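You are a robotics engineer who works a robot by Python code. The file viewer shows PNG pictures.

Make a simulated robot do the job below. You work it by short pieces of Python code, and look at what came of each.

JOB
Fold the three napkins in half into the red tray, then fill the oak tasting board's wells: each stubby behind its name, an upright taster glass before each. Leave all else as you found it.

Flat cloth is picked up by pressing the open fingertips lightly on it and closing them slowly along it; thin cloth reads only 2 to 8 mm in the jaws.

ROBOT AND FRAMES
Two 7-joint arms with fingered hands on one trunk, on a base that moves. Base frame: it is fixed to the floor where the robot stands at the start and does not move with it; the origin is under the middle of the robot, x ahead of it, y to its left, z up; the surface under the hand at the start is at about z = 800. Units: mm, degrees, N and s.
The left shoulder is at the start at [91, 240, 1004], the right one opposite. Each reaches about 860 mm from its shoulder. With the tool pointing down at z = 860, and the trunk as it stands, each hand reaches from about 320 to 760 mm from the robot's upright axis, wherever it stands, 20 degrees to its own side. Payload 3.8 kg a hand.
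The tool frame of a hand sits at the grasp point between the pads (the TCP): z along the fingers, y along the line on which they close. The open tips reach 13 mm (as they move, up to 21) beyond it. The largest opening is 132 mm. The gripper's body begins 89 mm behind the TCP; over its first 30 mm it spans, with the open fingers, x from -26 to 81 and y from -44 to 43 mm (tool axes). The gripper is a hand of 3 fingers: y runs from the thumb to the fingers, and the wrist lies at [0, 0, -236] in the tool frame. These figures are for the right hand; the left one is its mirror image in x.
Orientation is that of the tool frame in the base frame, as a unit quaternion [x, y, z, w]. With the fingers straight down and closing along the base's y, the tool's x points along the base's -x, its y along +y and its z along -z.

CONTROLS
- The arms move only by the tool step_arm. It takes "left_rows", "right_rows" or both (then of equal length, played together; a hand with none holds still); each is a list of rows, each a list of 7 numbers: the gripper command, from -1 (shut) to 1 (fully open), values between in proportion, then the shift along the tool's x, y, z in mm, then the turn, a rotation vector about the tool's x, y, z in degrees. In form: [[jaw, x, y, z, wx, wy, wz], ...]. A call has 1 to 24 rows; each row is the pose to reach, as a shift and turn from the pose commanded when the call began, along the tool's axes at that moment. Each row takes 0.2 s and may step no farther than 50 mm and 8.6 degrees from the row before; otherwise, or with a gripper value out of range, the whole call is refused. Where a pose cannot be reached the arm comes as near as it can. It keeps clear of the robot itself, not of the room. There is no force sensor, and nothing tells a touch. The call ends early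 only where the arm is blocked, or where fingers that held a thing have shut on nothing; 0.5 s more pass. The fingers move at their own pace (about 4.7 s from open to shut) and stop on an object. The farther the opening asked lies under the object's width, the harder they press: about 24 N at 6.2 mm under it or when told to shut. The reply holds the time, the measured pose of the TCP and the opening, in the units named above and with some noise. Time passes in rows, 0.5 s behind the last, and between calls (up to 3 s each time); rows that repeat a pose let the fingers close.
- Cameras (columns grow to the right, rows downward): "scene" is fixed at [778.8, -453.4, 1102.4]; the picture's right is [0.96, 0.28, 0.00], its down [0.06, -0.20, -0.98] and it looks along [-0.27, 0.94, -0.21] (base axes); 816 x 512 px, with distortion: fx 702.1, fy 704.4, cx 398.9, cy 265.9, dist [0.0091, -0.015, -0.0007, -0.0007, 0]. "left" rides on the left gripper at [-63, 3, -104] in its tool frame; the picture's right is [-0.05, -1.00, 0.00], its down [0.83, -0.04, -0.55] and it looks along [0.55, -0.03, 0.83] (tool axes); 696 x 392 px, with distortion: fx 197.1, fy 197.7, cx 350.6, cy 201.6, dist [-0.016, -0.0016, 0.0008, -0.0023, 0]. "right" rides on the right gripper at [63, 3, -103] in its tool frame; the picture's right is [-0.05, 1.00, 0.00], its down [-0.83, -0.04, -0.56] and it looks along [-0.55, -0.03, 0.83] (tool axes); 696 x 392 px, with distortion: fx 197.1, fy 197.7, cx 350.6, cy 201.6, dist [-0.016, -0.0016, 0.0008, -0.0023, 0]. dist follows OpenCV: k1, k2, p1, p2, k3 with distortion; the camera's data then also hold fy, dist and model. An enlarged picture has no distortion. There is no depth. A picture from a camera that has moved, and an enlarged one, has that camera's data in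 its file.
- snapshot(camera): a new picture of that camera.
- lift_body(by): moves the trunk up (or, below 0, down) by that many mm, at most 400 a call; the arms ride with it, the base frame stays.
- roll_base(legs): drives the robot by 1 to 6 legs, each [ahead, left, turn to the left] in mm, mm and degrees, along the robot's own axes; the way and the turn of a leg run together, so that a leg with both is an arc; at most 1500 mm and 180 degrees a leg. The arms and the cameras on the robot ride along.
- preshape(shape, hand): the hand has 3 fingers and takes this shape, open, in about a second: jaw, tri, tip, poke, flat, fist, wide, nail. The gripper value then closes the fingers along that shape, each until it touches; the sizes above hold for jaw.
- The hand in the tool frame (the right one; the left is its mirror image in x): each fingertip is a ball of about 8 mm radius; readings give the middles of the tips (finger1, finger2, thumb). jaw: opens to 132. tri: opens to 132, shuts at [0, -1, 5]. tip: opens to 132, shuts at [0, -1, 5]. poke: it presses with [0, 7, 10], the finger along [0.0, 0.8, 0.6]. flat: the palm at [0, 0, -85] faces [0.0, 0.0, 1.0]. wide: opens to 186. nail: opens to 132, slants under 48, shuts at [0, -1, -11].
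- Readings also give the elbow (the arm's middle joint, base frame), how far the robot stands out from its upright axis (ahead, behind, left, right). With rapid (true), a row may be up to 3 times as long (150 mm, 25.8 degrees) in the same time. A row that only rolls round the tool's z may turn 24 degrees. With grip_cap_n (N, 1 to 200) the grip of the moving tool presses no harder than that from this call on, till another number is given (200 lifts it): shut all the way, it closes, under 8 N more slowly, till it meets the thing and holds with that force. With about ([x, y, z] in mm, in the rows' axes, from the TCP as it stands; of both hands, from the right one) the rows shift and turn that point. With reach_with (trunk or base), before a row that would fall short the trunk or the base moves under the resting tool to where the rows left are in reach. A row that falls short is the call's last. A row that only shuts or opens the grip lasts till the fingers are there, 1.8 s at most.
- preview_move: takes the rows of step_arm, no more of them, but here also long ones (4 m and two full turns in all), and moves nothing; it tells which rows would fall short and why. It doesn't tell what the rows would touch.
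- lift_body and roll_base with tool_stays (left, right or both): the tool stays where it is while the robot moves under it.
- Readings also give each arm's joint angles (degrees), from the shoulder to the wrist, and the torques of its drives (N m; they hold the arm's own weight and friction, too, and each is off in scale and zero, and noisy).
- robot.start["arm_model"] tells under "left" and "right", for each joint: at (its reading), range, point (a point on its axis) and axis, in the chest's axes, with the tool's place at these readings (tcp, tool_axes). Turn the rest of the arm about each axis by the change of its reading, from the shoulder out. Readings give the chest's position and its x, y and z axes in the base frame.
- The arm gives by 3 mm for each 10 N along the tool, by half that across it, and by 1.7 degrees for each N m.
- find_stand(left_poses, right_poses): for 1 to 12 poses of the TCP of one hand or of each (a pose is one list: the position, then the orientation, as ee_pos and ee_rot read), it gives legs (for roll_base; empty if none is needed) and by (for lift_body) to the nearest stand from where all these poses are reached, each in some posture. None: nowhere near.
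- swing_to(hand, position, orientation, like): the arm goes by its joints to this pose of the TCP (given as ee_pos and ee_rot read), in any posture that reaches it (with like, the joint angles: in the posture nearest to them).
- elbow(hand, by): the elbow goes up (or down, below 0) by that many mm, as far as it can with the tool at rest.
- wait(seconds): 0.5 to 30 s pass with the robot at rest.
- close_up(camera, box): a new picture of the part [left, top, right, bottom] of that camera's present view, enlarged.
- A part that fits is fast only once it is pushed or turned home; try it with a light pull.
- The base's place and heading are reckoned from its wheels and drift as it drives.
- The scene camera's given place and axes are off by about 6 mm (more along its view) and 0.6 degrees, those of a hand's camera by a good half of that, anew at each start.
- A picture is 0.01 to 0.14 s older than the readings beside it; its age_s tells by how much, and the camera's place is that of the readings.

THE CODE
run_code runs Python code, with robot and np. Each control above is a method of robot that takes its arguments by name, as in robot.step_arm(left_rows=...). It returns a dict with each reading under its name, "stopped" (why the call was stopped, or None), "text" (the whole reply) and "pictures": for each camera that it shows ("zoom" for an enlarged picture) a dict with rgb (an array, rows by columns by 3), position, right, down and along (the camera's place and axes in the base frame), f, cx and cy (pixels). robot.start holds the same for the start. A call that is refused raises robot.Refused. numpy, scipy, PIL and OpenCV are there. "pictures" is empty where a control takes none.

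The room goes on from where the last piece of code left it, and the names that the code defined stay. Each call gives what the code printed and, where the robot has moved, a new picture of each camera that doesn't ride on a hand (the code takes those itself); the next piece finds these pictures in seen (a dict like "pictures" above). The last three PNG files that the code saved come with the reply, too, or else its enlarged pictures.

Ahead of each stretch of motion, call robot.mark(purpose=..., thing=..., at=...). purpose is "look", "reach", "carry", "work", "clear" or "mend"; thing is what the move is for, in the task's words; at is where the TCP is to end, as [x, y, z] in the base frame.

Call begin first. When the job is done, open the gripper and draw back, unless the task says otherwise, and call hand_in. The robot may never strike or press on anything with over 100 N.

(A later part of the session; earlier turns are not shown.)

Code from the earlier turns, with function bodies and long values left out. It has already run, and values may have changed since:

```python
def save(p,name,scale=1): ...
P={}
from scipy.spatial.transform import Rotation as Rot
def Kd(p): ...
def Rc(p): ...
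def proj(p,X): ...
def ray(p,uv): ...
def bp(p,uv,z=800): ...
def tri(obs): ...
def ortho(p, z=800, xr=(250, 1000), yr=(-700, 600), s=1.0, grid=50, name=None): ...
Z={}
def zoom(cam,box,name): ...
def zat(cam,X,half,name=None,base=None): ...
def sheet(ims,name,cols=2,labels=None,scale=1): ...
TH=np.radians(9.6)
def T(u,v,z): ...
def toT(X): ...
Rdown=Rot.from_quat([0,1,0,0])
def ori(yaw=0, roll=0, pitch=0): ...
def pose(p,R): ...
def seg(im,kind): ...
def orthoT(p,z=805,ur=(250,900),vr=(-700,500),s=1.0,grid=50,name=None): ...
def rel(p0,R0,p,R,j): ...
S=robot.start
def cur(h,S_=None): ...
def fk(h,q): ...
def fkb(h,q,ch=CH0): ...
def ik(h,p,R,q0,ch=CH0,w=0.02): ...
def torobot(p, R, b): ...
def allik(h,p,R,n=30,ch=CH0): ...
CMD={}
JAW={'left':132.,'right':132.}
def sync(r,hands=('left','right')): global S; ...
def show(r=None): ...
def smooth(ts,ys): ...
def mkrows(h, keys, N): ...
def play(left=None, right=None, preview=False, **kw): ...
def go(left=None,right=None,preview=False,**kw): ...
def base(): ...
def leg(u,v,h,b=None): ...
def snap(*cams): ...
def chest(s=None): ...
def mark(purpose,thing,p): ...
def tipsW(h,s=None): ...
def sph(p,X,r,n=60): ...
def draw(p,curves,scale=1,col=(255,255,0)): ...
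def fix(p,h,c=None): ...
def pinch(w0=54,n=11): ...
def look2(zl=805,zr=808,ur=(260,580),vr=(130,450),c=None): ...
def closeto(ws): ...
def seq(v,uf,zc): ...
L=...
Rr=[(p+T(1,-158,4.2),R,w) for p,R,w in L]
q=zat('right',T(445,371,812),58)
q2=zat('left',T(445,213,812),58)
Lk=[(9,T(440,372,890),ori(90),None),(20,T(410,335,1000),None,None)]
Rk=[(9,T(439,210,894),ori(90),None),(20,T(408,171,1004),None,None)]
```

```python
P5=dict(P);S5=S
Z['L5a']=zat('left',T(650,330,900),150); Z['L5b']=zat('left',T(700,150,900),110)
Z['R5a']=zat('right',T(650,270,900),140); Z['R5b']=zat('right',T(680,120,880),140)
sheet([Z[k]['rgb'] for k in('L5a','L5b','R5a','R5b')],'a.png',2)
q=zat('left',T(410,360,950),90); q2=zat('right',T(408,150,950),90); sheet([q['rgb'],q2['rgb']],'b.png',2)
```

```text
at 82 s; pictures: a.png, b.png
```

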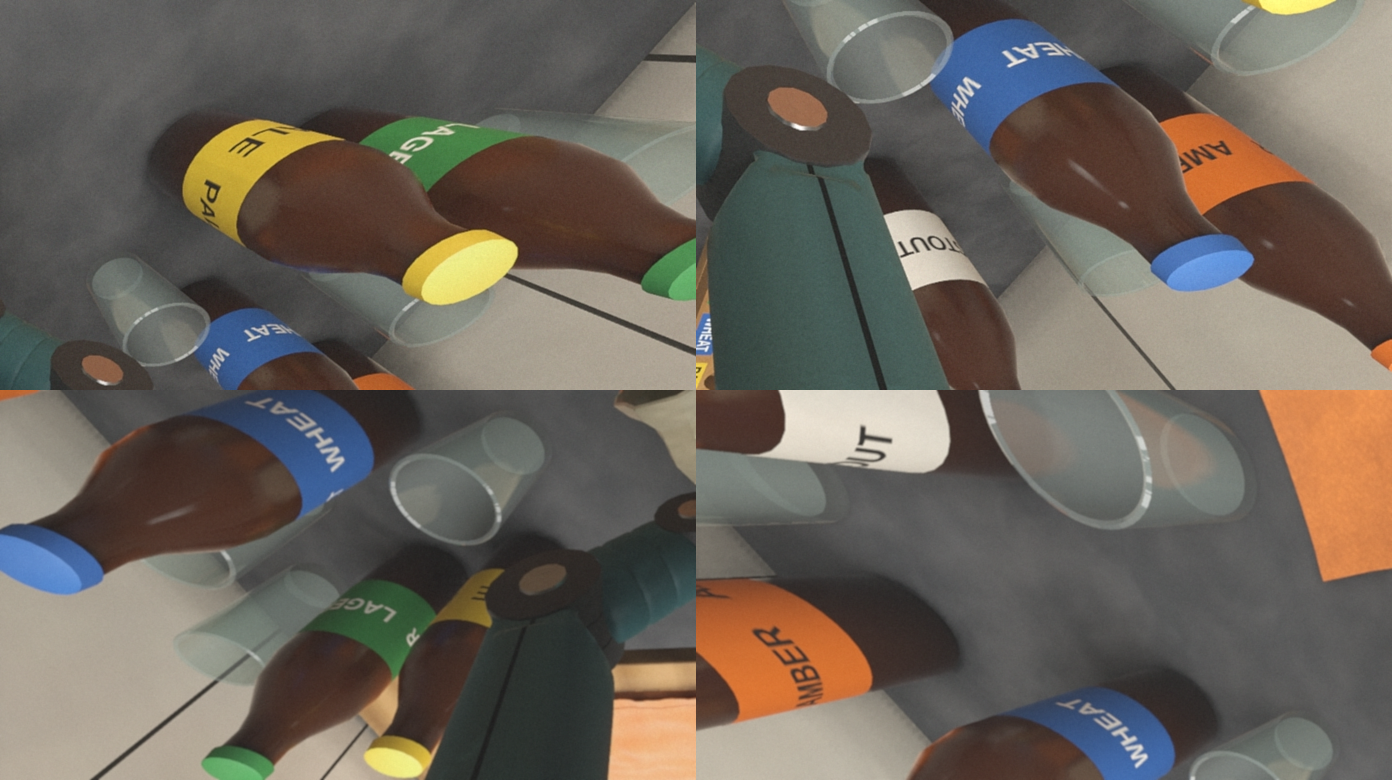

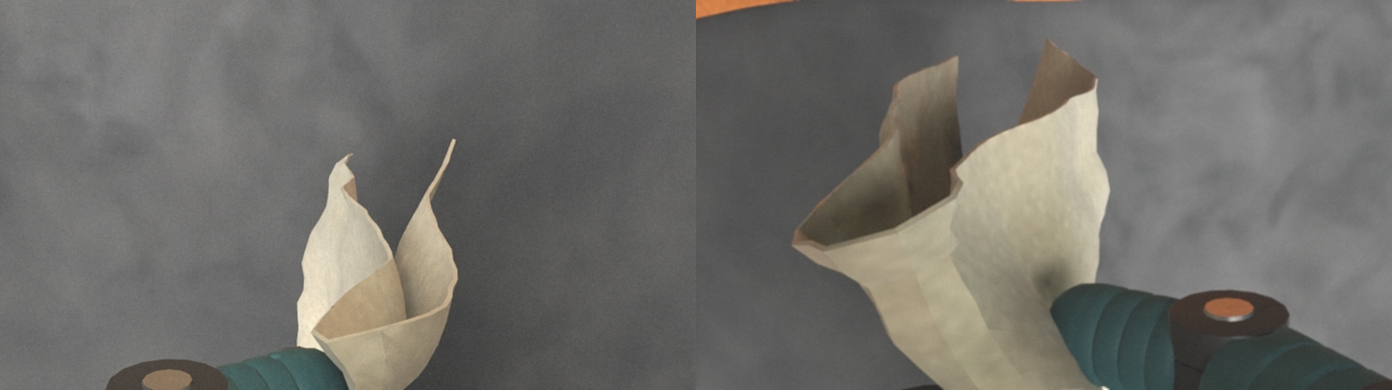

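```python
mark('carry','cream napkin',T(460,-360,1000))
go(left=[(2,T(410,333,1001),None,None)],right=[(2,T(408,173,1005),None,None)])
r=robot.roll_base(legs=[leg(35,-55,-58)]); sync(r); show()
snap('left','right'); P6=dict(P); save(P['left'],'a.png',1.8); save(P['right'],'b.png',1.8)
```

```text
t 87.0 stopped None base [45.6, -49.7, -50.5] chest [76.9, -89.8, 1014.6]
  left T [ 459.1 -370.6  999.8] dcmd [0. 0. 0.] drot [0. 0. 0.] w 3.0 q [139, 77, -76, 101, -65, 104, 43]
     tips [[-12.4, 4.9, 4.0], [11.6, 5.4, 3.3], [-0.5, -2.9, 0.0]] tq [11.22, 2.06, 4.09, -2.94, -0.4, 0.29, -0.05]
  right T [ 304.1 -407.7 1004.3] dcmd [0. 0. 0.] drot [0. 0. 0.] w 6.5 q [143, 35, -69, 86, 113, -104, -78]
     tips [[12.2, 6.6, 3.4], [-12.2, 7.3, 2.9], [0.1, -4.9, 0.2]] tq [15.78, 5.27, 4.94, -1.25, 0.08, -0.49, 0.03]
at 88 s; pictures: scene, a.png, b.png
```

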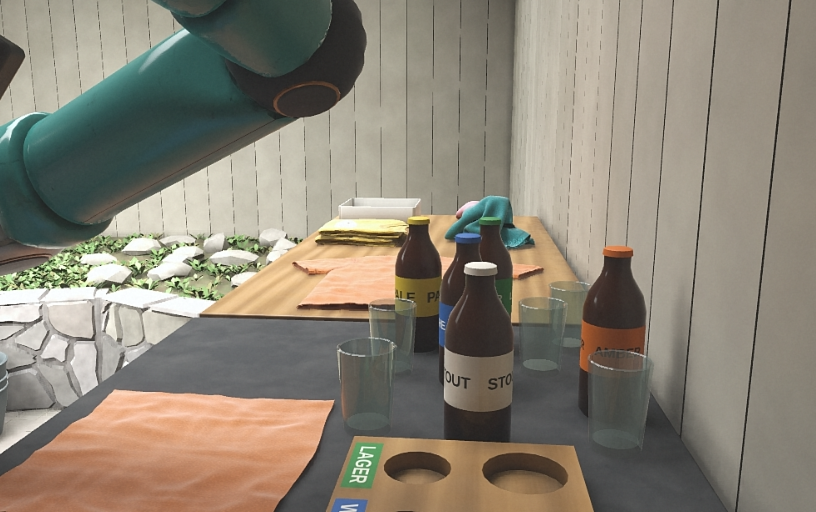

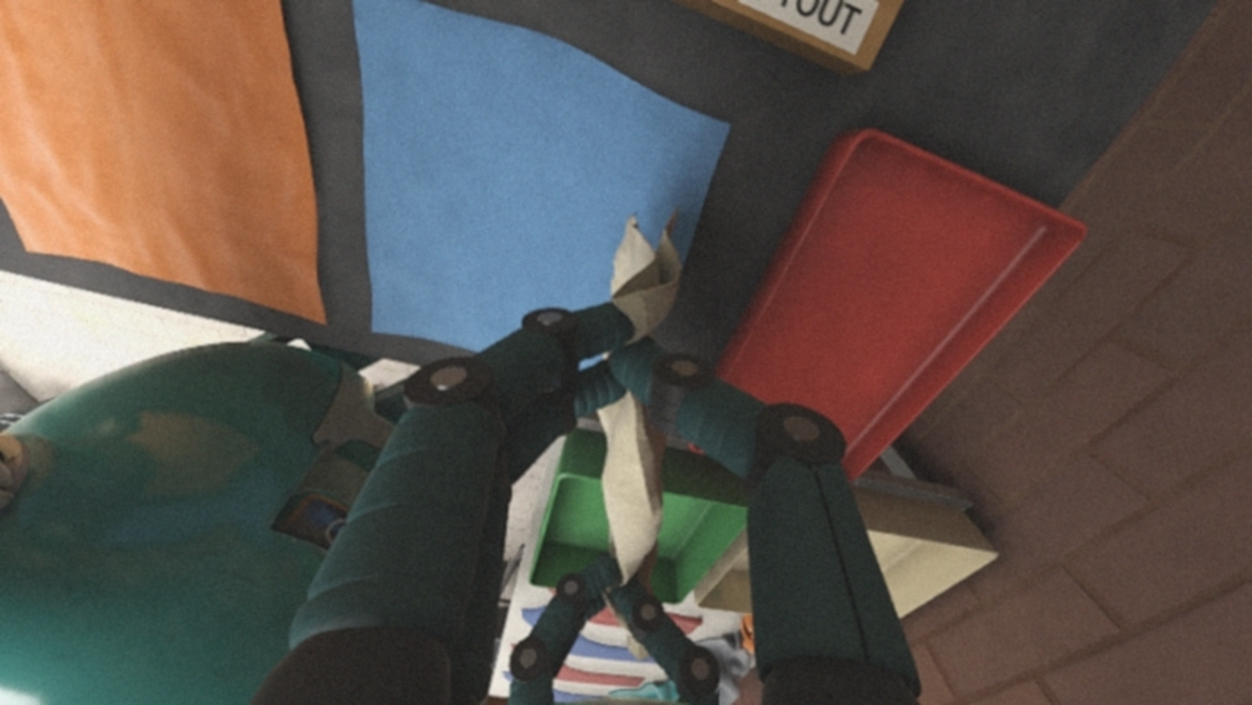

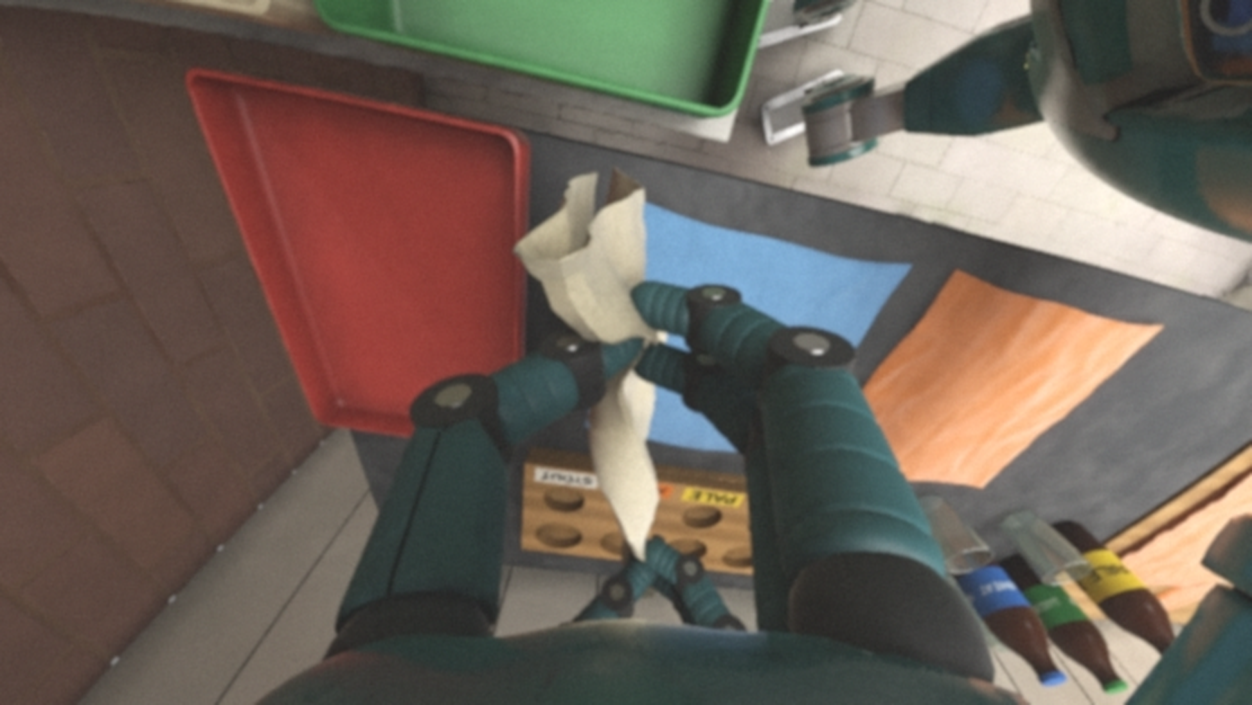

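```python
FL=fix(P6['left'],'left');FR=fix(P6['right'],'right')
k=1/1.8
for nm,a,b in [('far right rim',(1084,229),(318,423)),('far right floor',(1046,229),(341,402))]:
    X,res=tri([(FL,np.array(a)*k),(FR,np.array(b)*k)]); print(nm,np.round(toT(X)),np.round(res,1))
sheet([orthoT(FL,843,(220,620),(-720,-400),s=2,grid=50),orthoT(FR,845,(220,620),(-720,-400),s=2,grid=50),orthoT(fix(Z['z2'],'right'),845,(220,620),(-720,-400),s=2,grid=50)],'a.png',3)
sheet([orthoT(FL,805,(220,620),(-720,-100),s=1.5,grid=50),orthoT(FR,808,(220,620),(-720,-100),s=1.5,grid=50)],'b.png',2)
```

```text
far right rim [ 566. -691.  836.] [0.6 0.6]
far right floor [ 559. -685.  812.] [4.2 4.2]
at 88 s; pictures: a.png, b.png
```

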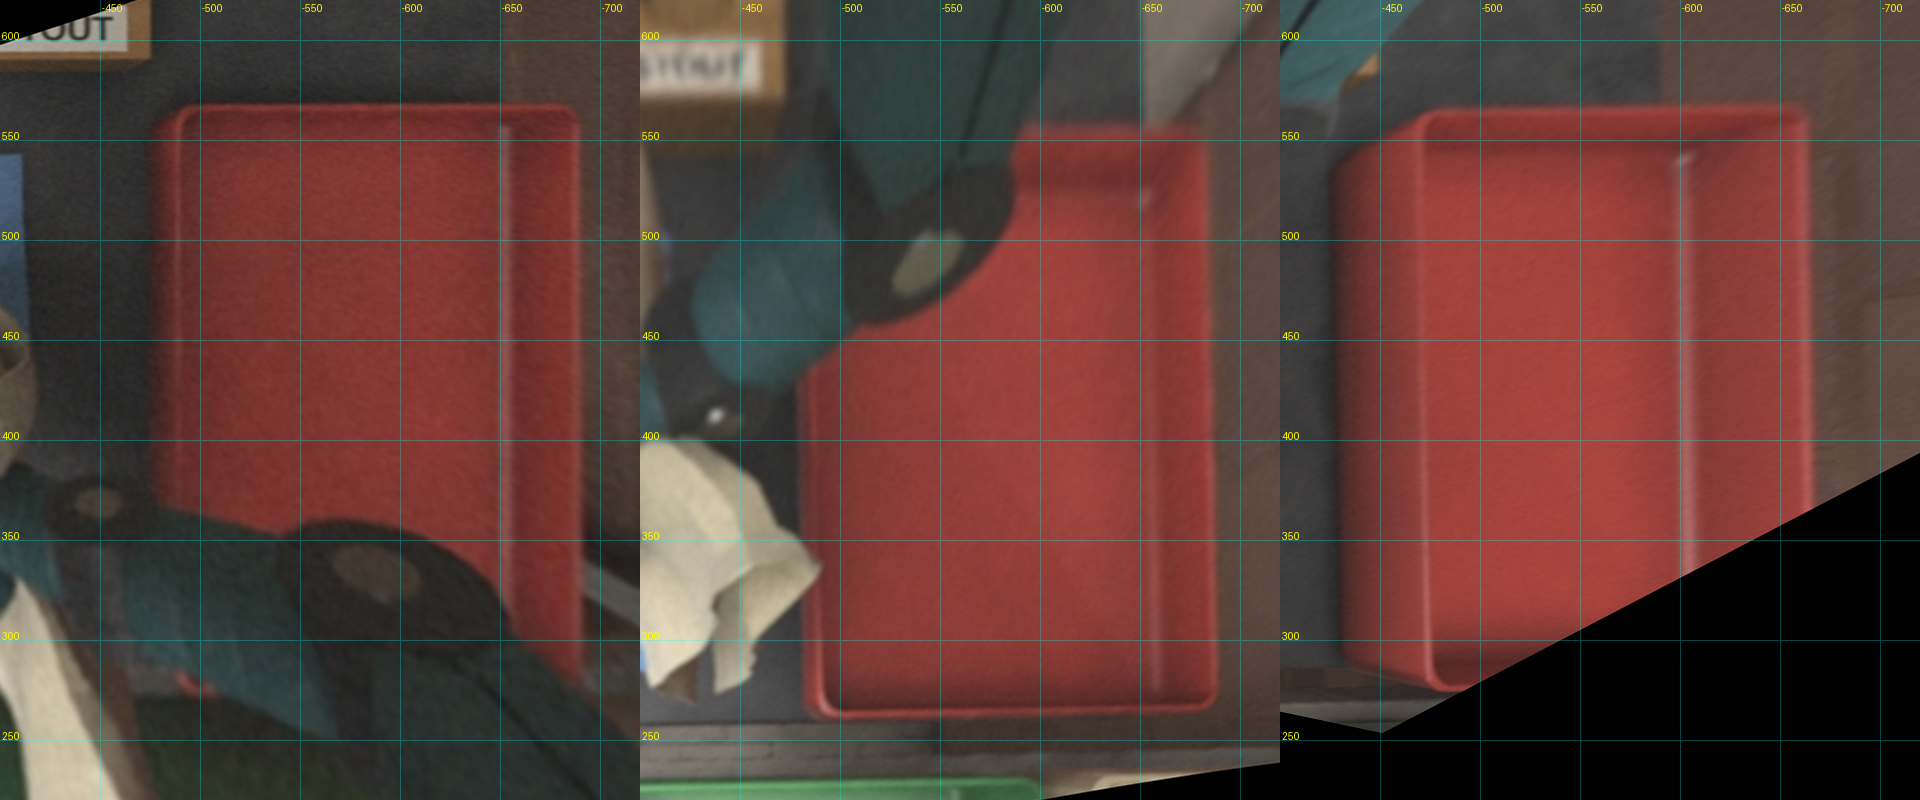

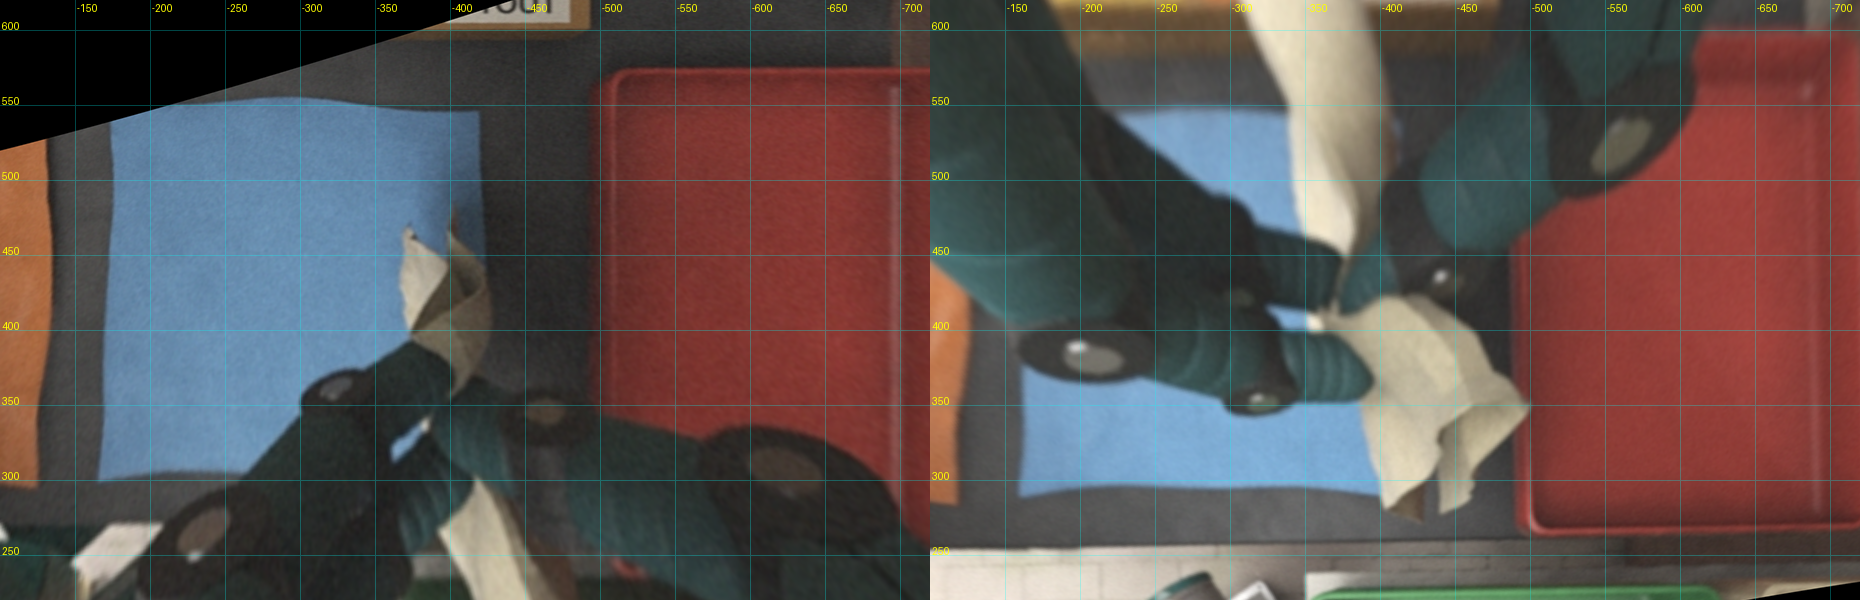

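```python
JAW['left']=JAW['right']=0
mark('carry','cream napkin',T(496,-672,948))
Lk=[(10,T(488,-560,990),ori(4,-20),None),(19,T(496,-672,948),ori(0,-35),None)]
Rk=[(10,T(330,-570,994),ori(4,-20),None),(19,T(338,-672,951),ori(0,-35),None)]
go(left=Lk,right=Rk,preview=True)
```

```text
every row is in reach
left fingertips at the last pose, as now bent (base frame): [[612.0, -576.0, 942.0], [589.0, -580.0, 941.0], [601.0, -583.0, 950.0]]
right fingertips at the last pose, as now bent (base frame): [[432.0, -604.0, 944.0], [456.0, -601.0, 943.0], [446.0, -610.0, 953.0]]
at 88 s; pictures: scene
```

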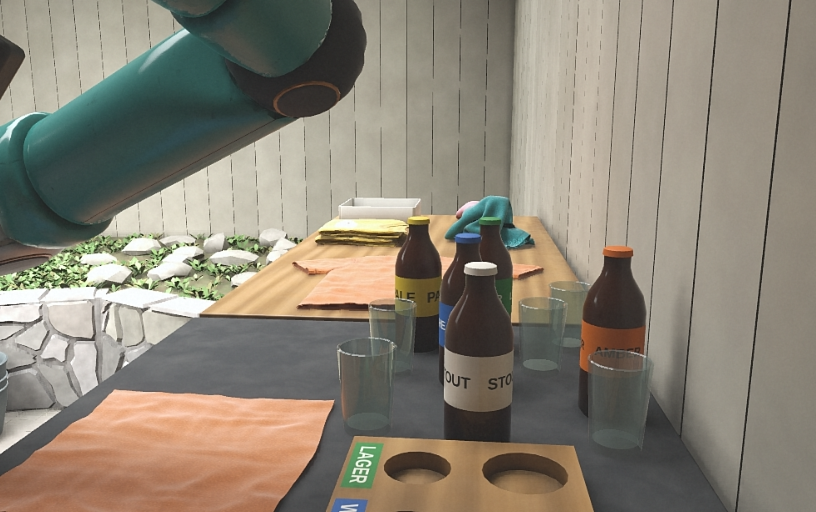

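```python
def pairstate():
    a,b=toT(CMD['left'][0]),toT(CMD['right'][0]); d=a-b
    e=(Rot.from_euler('z',-TH)*CMD['left'][1]*Rdown.inv()).as_euler('ZYX',degrees=True)
    return np.r_[(a+b)/2,np.degrees(np.arctan2(d[1],d[0])),e[2],np.hypot(d[0],d[1]),-d[2],e[0]-np.degrees(np.arctan2(d[1],d[0]))]
def pairrows(keys,N=None):
    # keys: (row,(u,v,z,yaw,roll,spacing,dz,dyaw),opening)
    s0=pairstate(); ts=[0]+[k[0] for k in keys]; ys=[s0]
    for k in keys:
        y=ys[-1].copy()
        for i,x in enumerate(k[1]):
            if x is not None: y[i]=x
        ys.append(y)
    f=smooth(ts,ys); tw=[0]+[k[0] for k in keys if k[2] is not None]; ws=[JAW['left']]+[k[2] for k in keys if k[2] is not None]
    L=[];Rr=[]
    for i in range(1,(N or ts[-1])+1):
        u,v,z,ya,ro,sp,dz,dy=f(min(i,ts[-1])); d=np.array([np.cos(np.radians(ya))*sp/2,np.sin(np.radians(ya))*sp/2,-dz/2]); w=float(np.interp(i,tw,ws))
        L.append((T(*(np.array([u,v,z])+d)),ori(ya+dy,ro),w)); Rr.append((T(*(np.array([u,v,z])-d)),ori(ya+dy,ro),w))
    return L,Rr
print(np.round(pairstate(),1))
L,Rr=pairrows([(10,(408,-560,992,4,-20,158.5,4,0),0),(19,(417,-672,950,0,-35,158,3.5,0),0)])
play(L,Rr); show()
snap('left','right'); P7=dict(P); save(P['left'],'a.png',1.8); save(P['right'],'b.png',1.8)
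```

```text
[ 3.816e+02 -3.891e+02  1.002e+03  1.350e+01  0.000e+00  1.595e+02
  4.500e+00  8.000e-01]
t 92.4 stopped None base [45.6, -49.7, -50.6] chest [76.9, -89.9, 1015.0]
  left T [ 496.  -672.5  948.2] dcmd [-0.  -0.5 -0. ] drot [-0.  -0.1  0.2] w 2.8 q [126, 50, -74, 61, -90, 66, 11]
     tips [[-12.6, 6.0, 4.4], [11.7, 7.5, 3.4], [-0.5, -2.9, 0.0]] tq [17.93, 5.65, 3.9, -1.35, -0.26, -0.3, -0.08]
  right T [ 337.6 -672.4  951.2] dcmd [-0.4 -0.4 -0.5] drot [ 0.2 -0.1  0. ] w 6.0 q [139, 35, -88, 68, 76, -92, -89]
     tips [[12.2, 6.6, 3.4], [-12.2, 7.3, 2.9], [0.4, -4.1, -0.3]] tq [18.29, 5.29, 4.64, -1.28, -0.54, -0.26, 0.06]
at 93 s; pictures: scene, a.png, b.png
```

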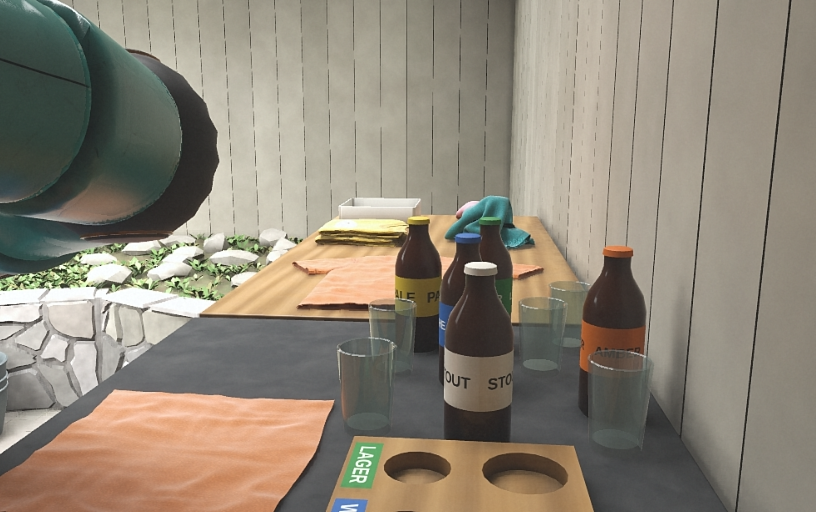

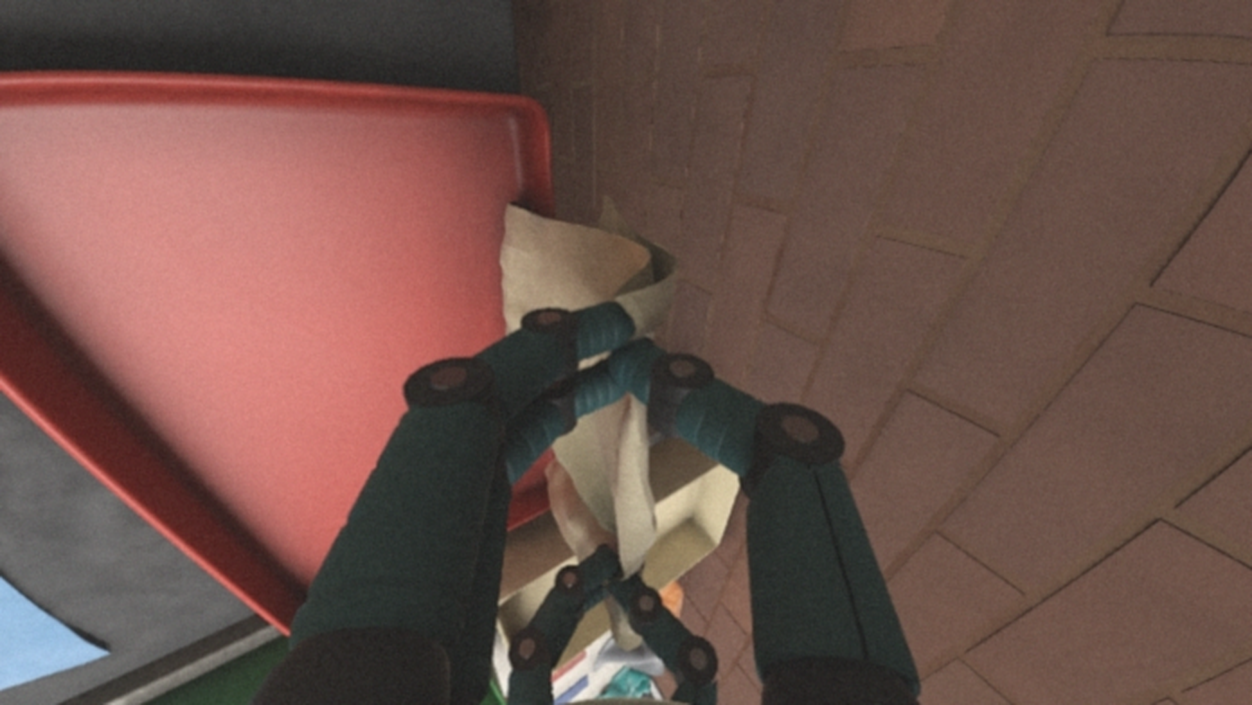

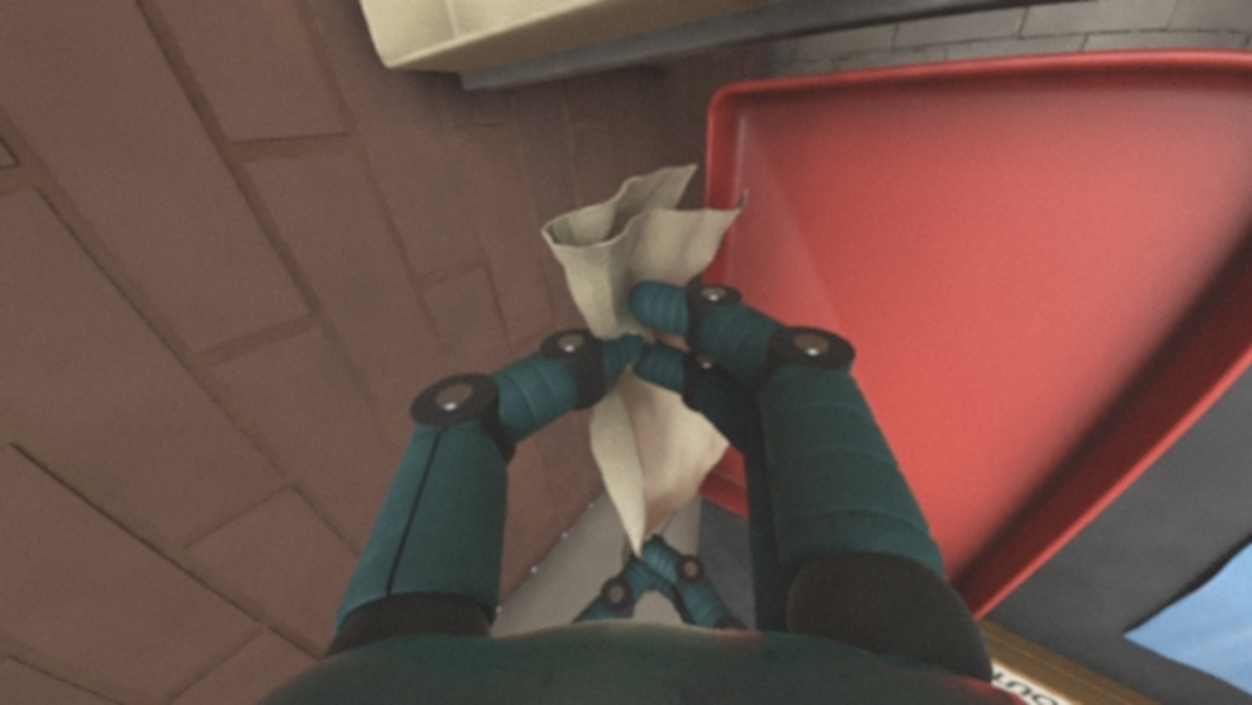

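```python
mark('work','cream napkin',T(496,-548,830))
L,Rr=pairrows([(6,(417,-646,928,0,-32),0),(13,(417,-588,868,0,-22),0),(20,(417,-548,832,0,-12),0)])
play(L,Rr); show()
def looktray(z=812):
    snap('left','right'); sheet([P['left']['rgb'],P['right']['rgb']],'a.png',1,scale=1.6)
    sheet([orthoT(fix(P[h],h),z+dz,(240,600),(-720,-460),s=2.4,grid=50) for h,dz in(('left',0),('right',3))],'b.png',2)
looktray()
```

```text
t 97.0 stopped None base [45.6, -49.8, -50.6] chest [76.7, -90.2, 1014.8]
  left T [ 495.6 -548.9  830.8] dcmd [-0.4 -0.9  0.5] drot [ 0.  -0.   0.1] w 2.8 q [121, 58, -80, 78, -85, 77, 17]
     tips [[-12.2, 4.4, 4.3], [11.7, 7.5, 3.4], [-0.5, -2.9, 0.0]] tq [15.49, 5.83, 4.38, -1.1, -0.51, -0.07, 0.02]
  right T [ 337.5 -548.1  834. ] dcmd [-0.5 -0.1  0.2] drot [ 0.1 -0.   0.1] w 6.0 q [128, 34, -81, 79, 88, -90, -77]
     tips [[12.2, 6.6, 3.4], [-12.2, 7.3, 2.9], [0.4, -4.1, -0.3]] tq [17.43, 5.51, 5.41, 0.04, -0.12, -0.32, 0.06]
at 97 s; pictures: scene, a.png, b.png
```

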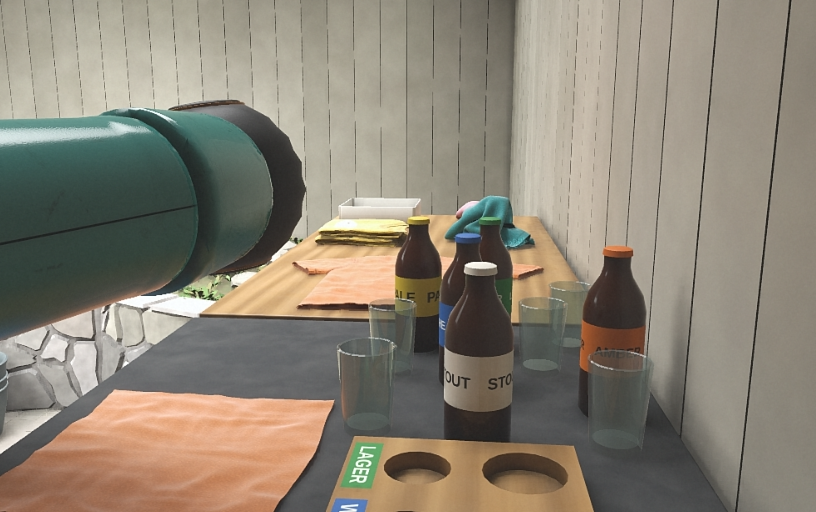

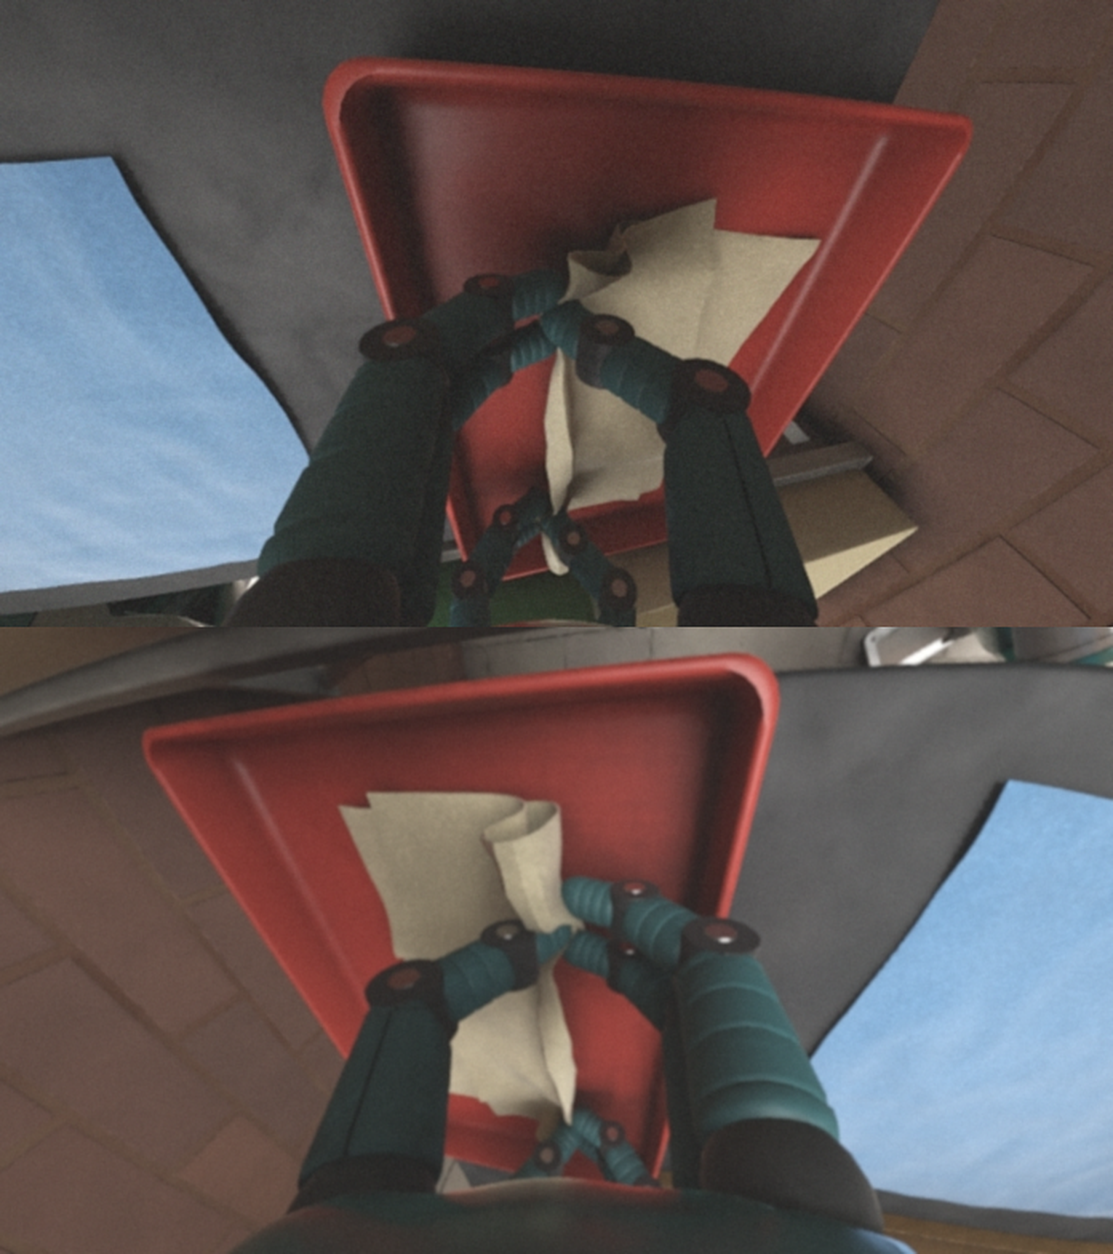

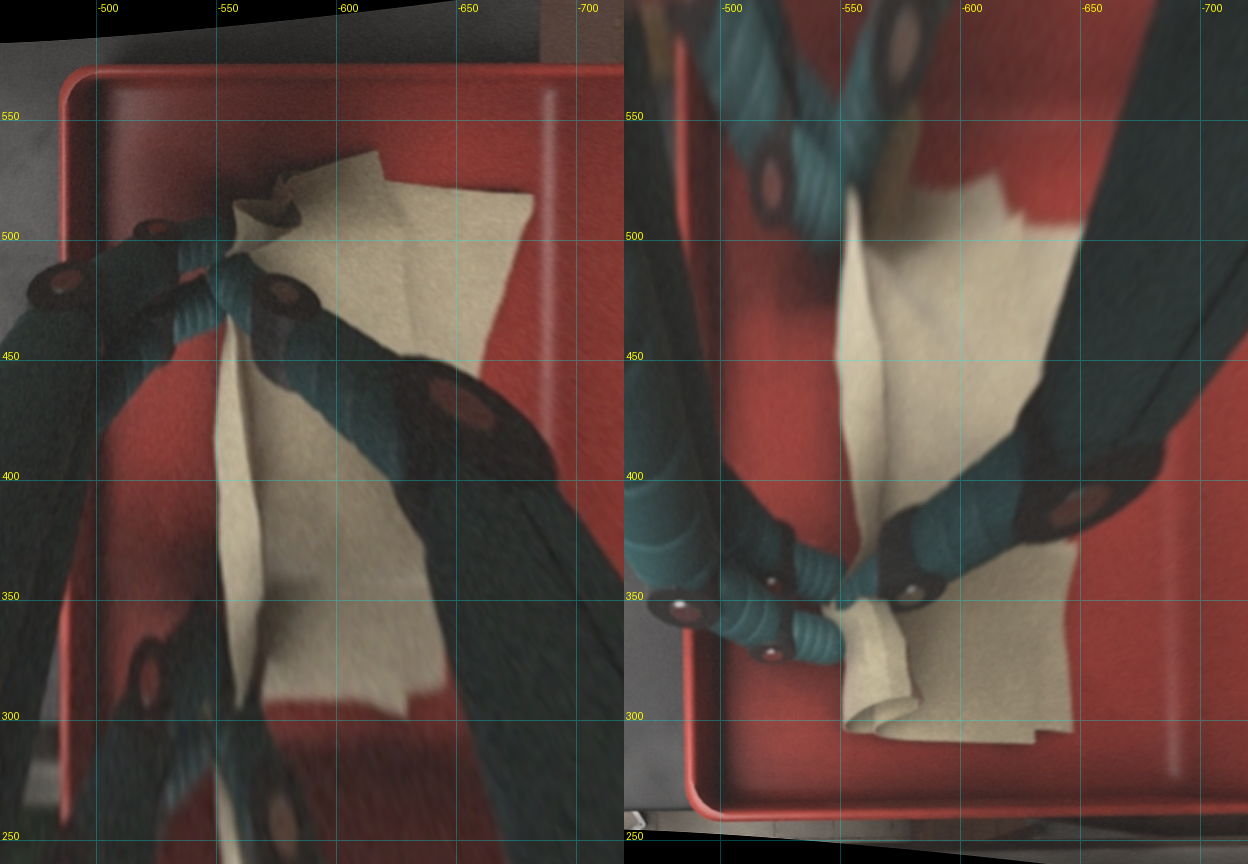

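```python
q=zat('left',T(500,-600,815),125); save(q,'a.png',2)
q=zat('right',T(480,-590,815),65); save(q,'b.png',2)
q=zat('right',T(320,-585,820),100); save(q,'c.png',2)
```

```text
at 97 s; pictures: a.png, b.png, c.png
```

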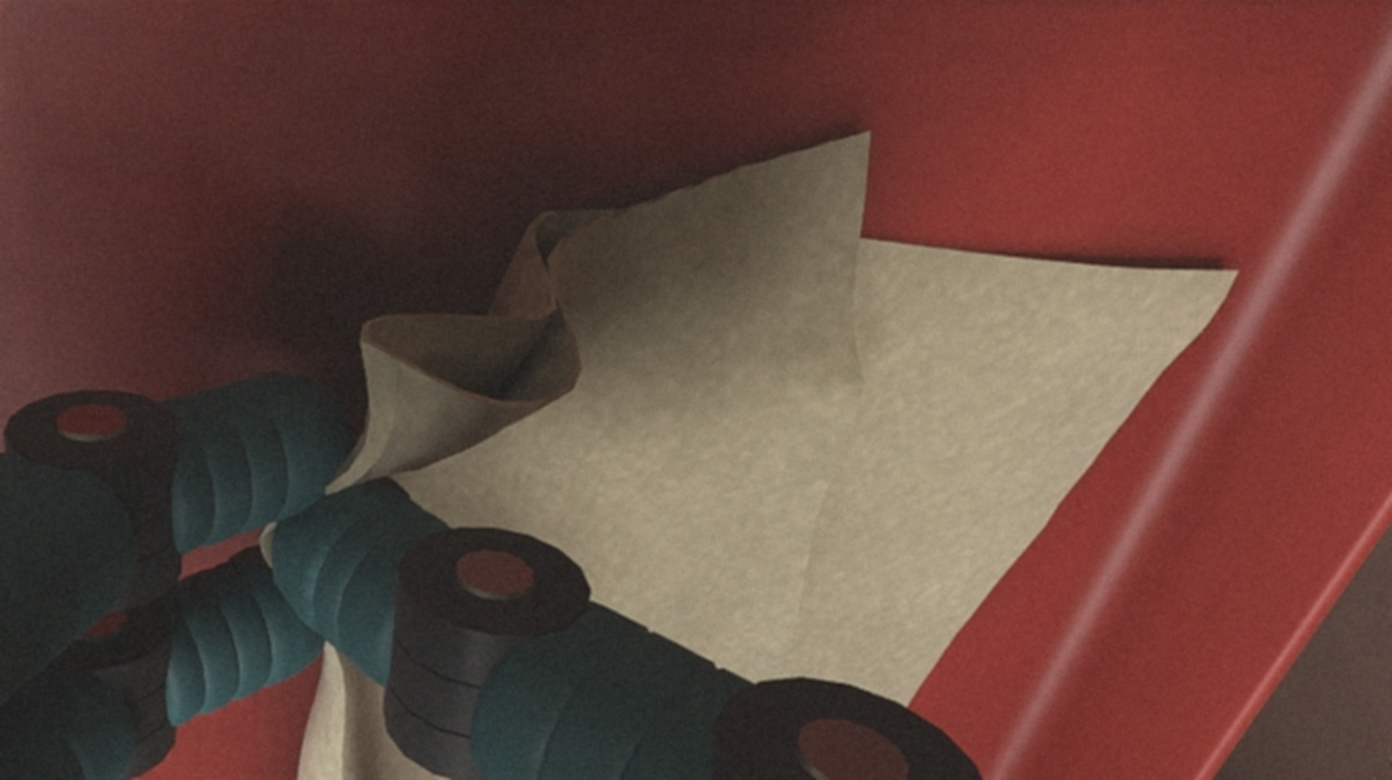

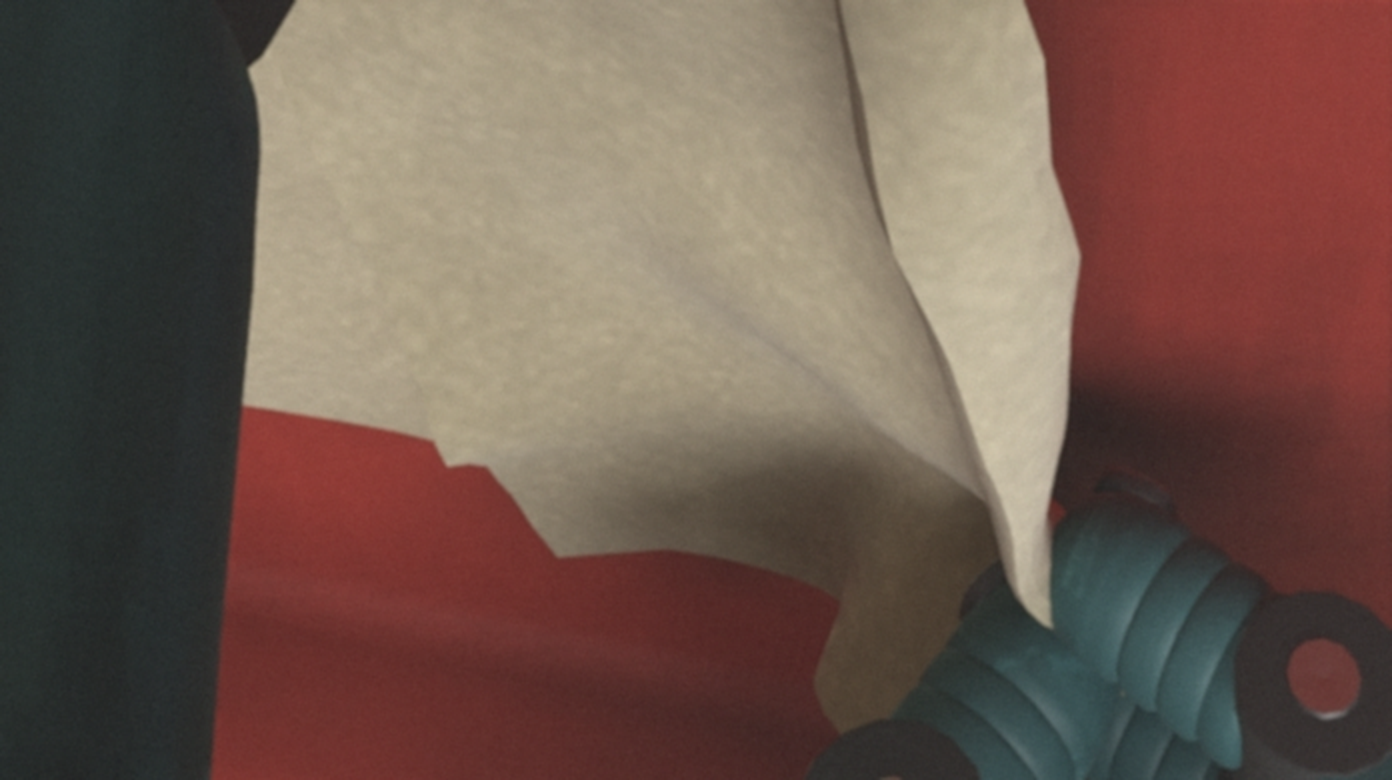

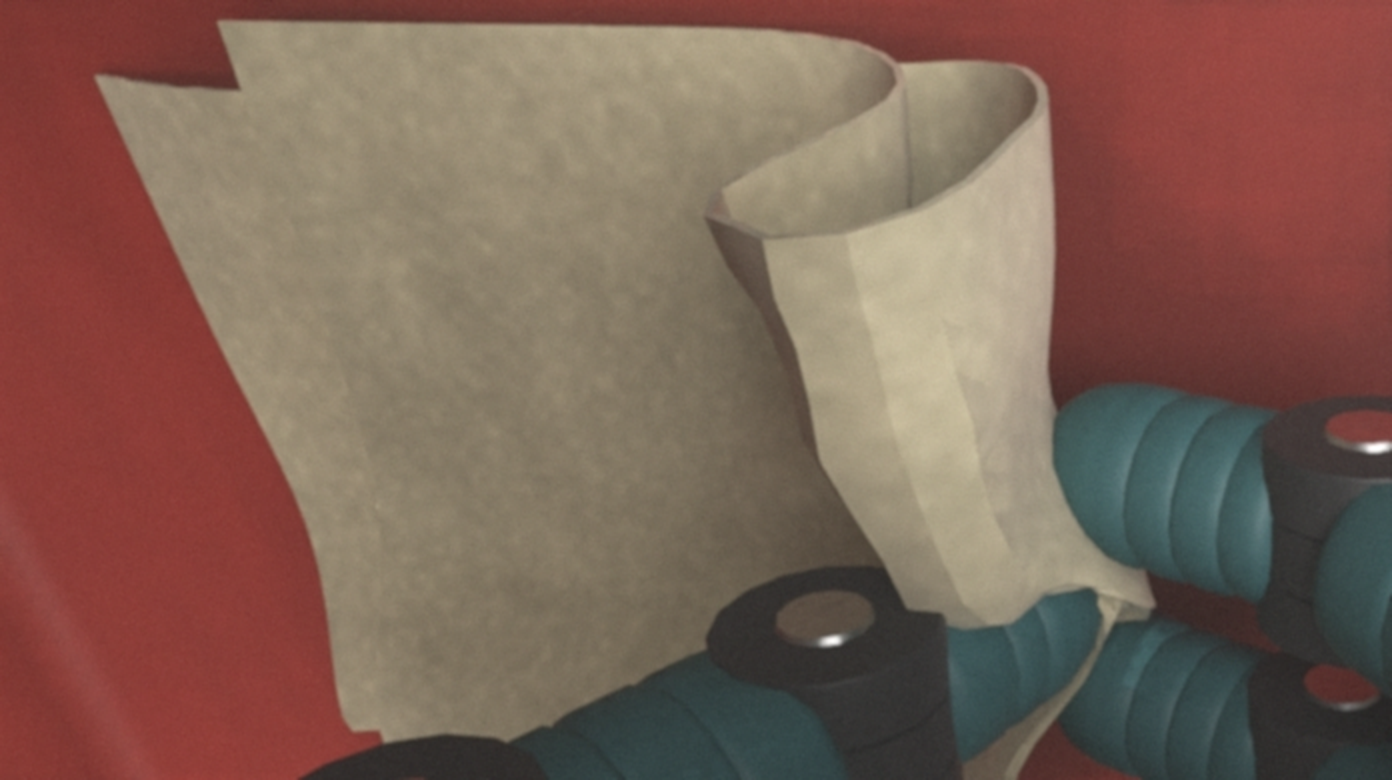

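```python
mark('work','cream napkin',T(495,-590,838))
L,Rr=pairrows([(6,(417,-590,882,-3,-22),0),(13,(417,-654,916,-9,-32),0)])
play(L,Rr); show()
looktray()
```

```text
t 100.3 stopped None base [45.6, -49.7, -50.6] chest [76.8, -90.1, 1014.1]
  left T [ 494.4 -667.   914.7] dcmd [-0.6 -0.6  0.5] drot [-0.   0.2 -0. ] w 2.8 q [123, 49, -72, 57, -84, 67, -3]
     tips [[-11.5, 6.6, 4.7], [11.7, 7.5, 3.4], [-0.5, -2.9, 0.0]] tq [17.15, 5.54, 4.52, -1.03, -0.05, -0.36, -0.08]
  right T [ 338.5 -641.8  917.2] dcmd [-0.5 -0.2 -0.5] drot [ 0.1  0.1 -0.3] w 5.8 q [137, 30, -88, 66, 78, -96, -78]
     tips [[12.2, 6.6, 3.4], [-12.2, 7.3, 2.9], [0.4, -4.1, -0.3]] tq [17.88, 6.42, 4.52, -0.93, -0.46, -0.22, 0.06]
at 101 s; pictures: scene, a.png, b.png
```

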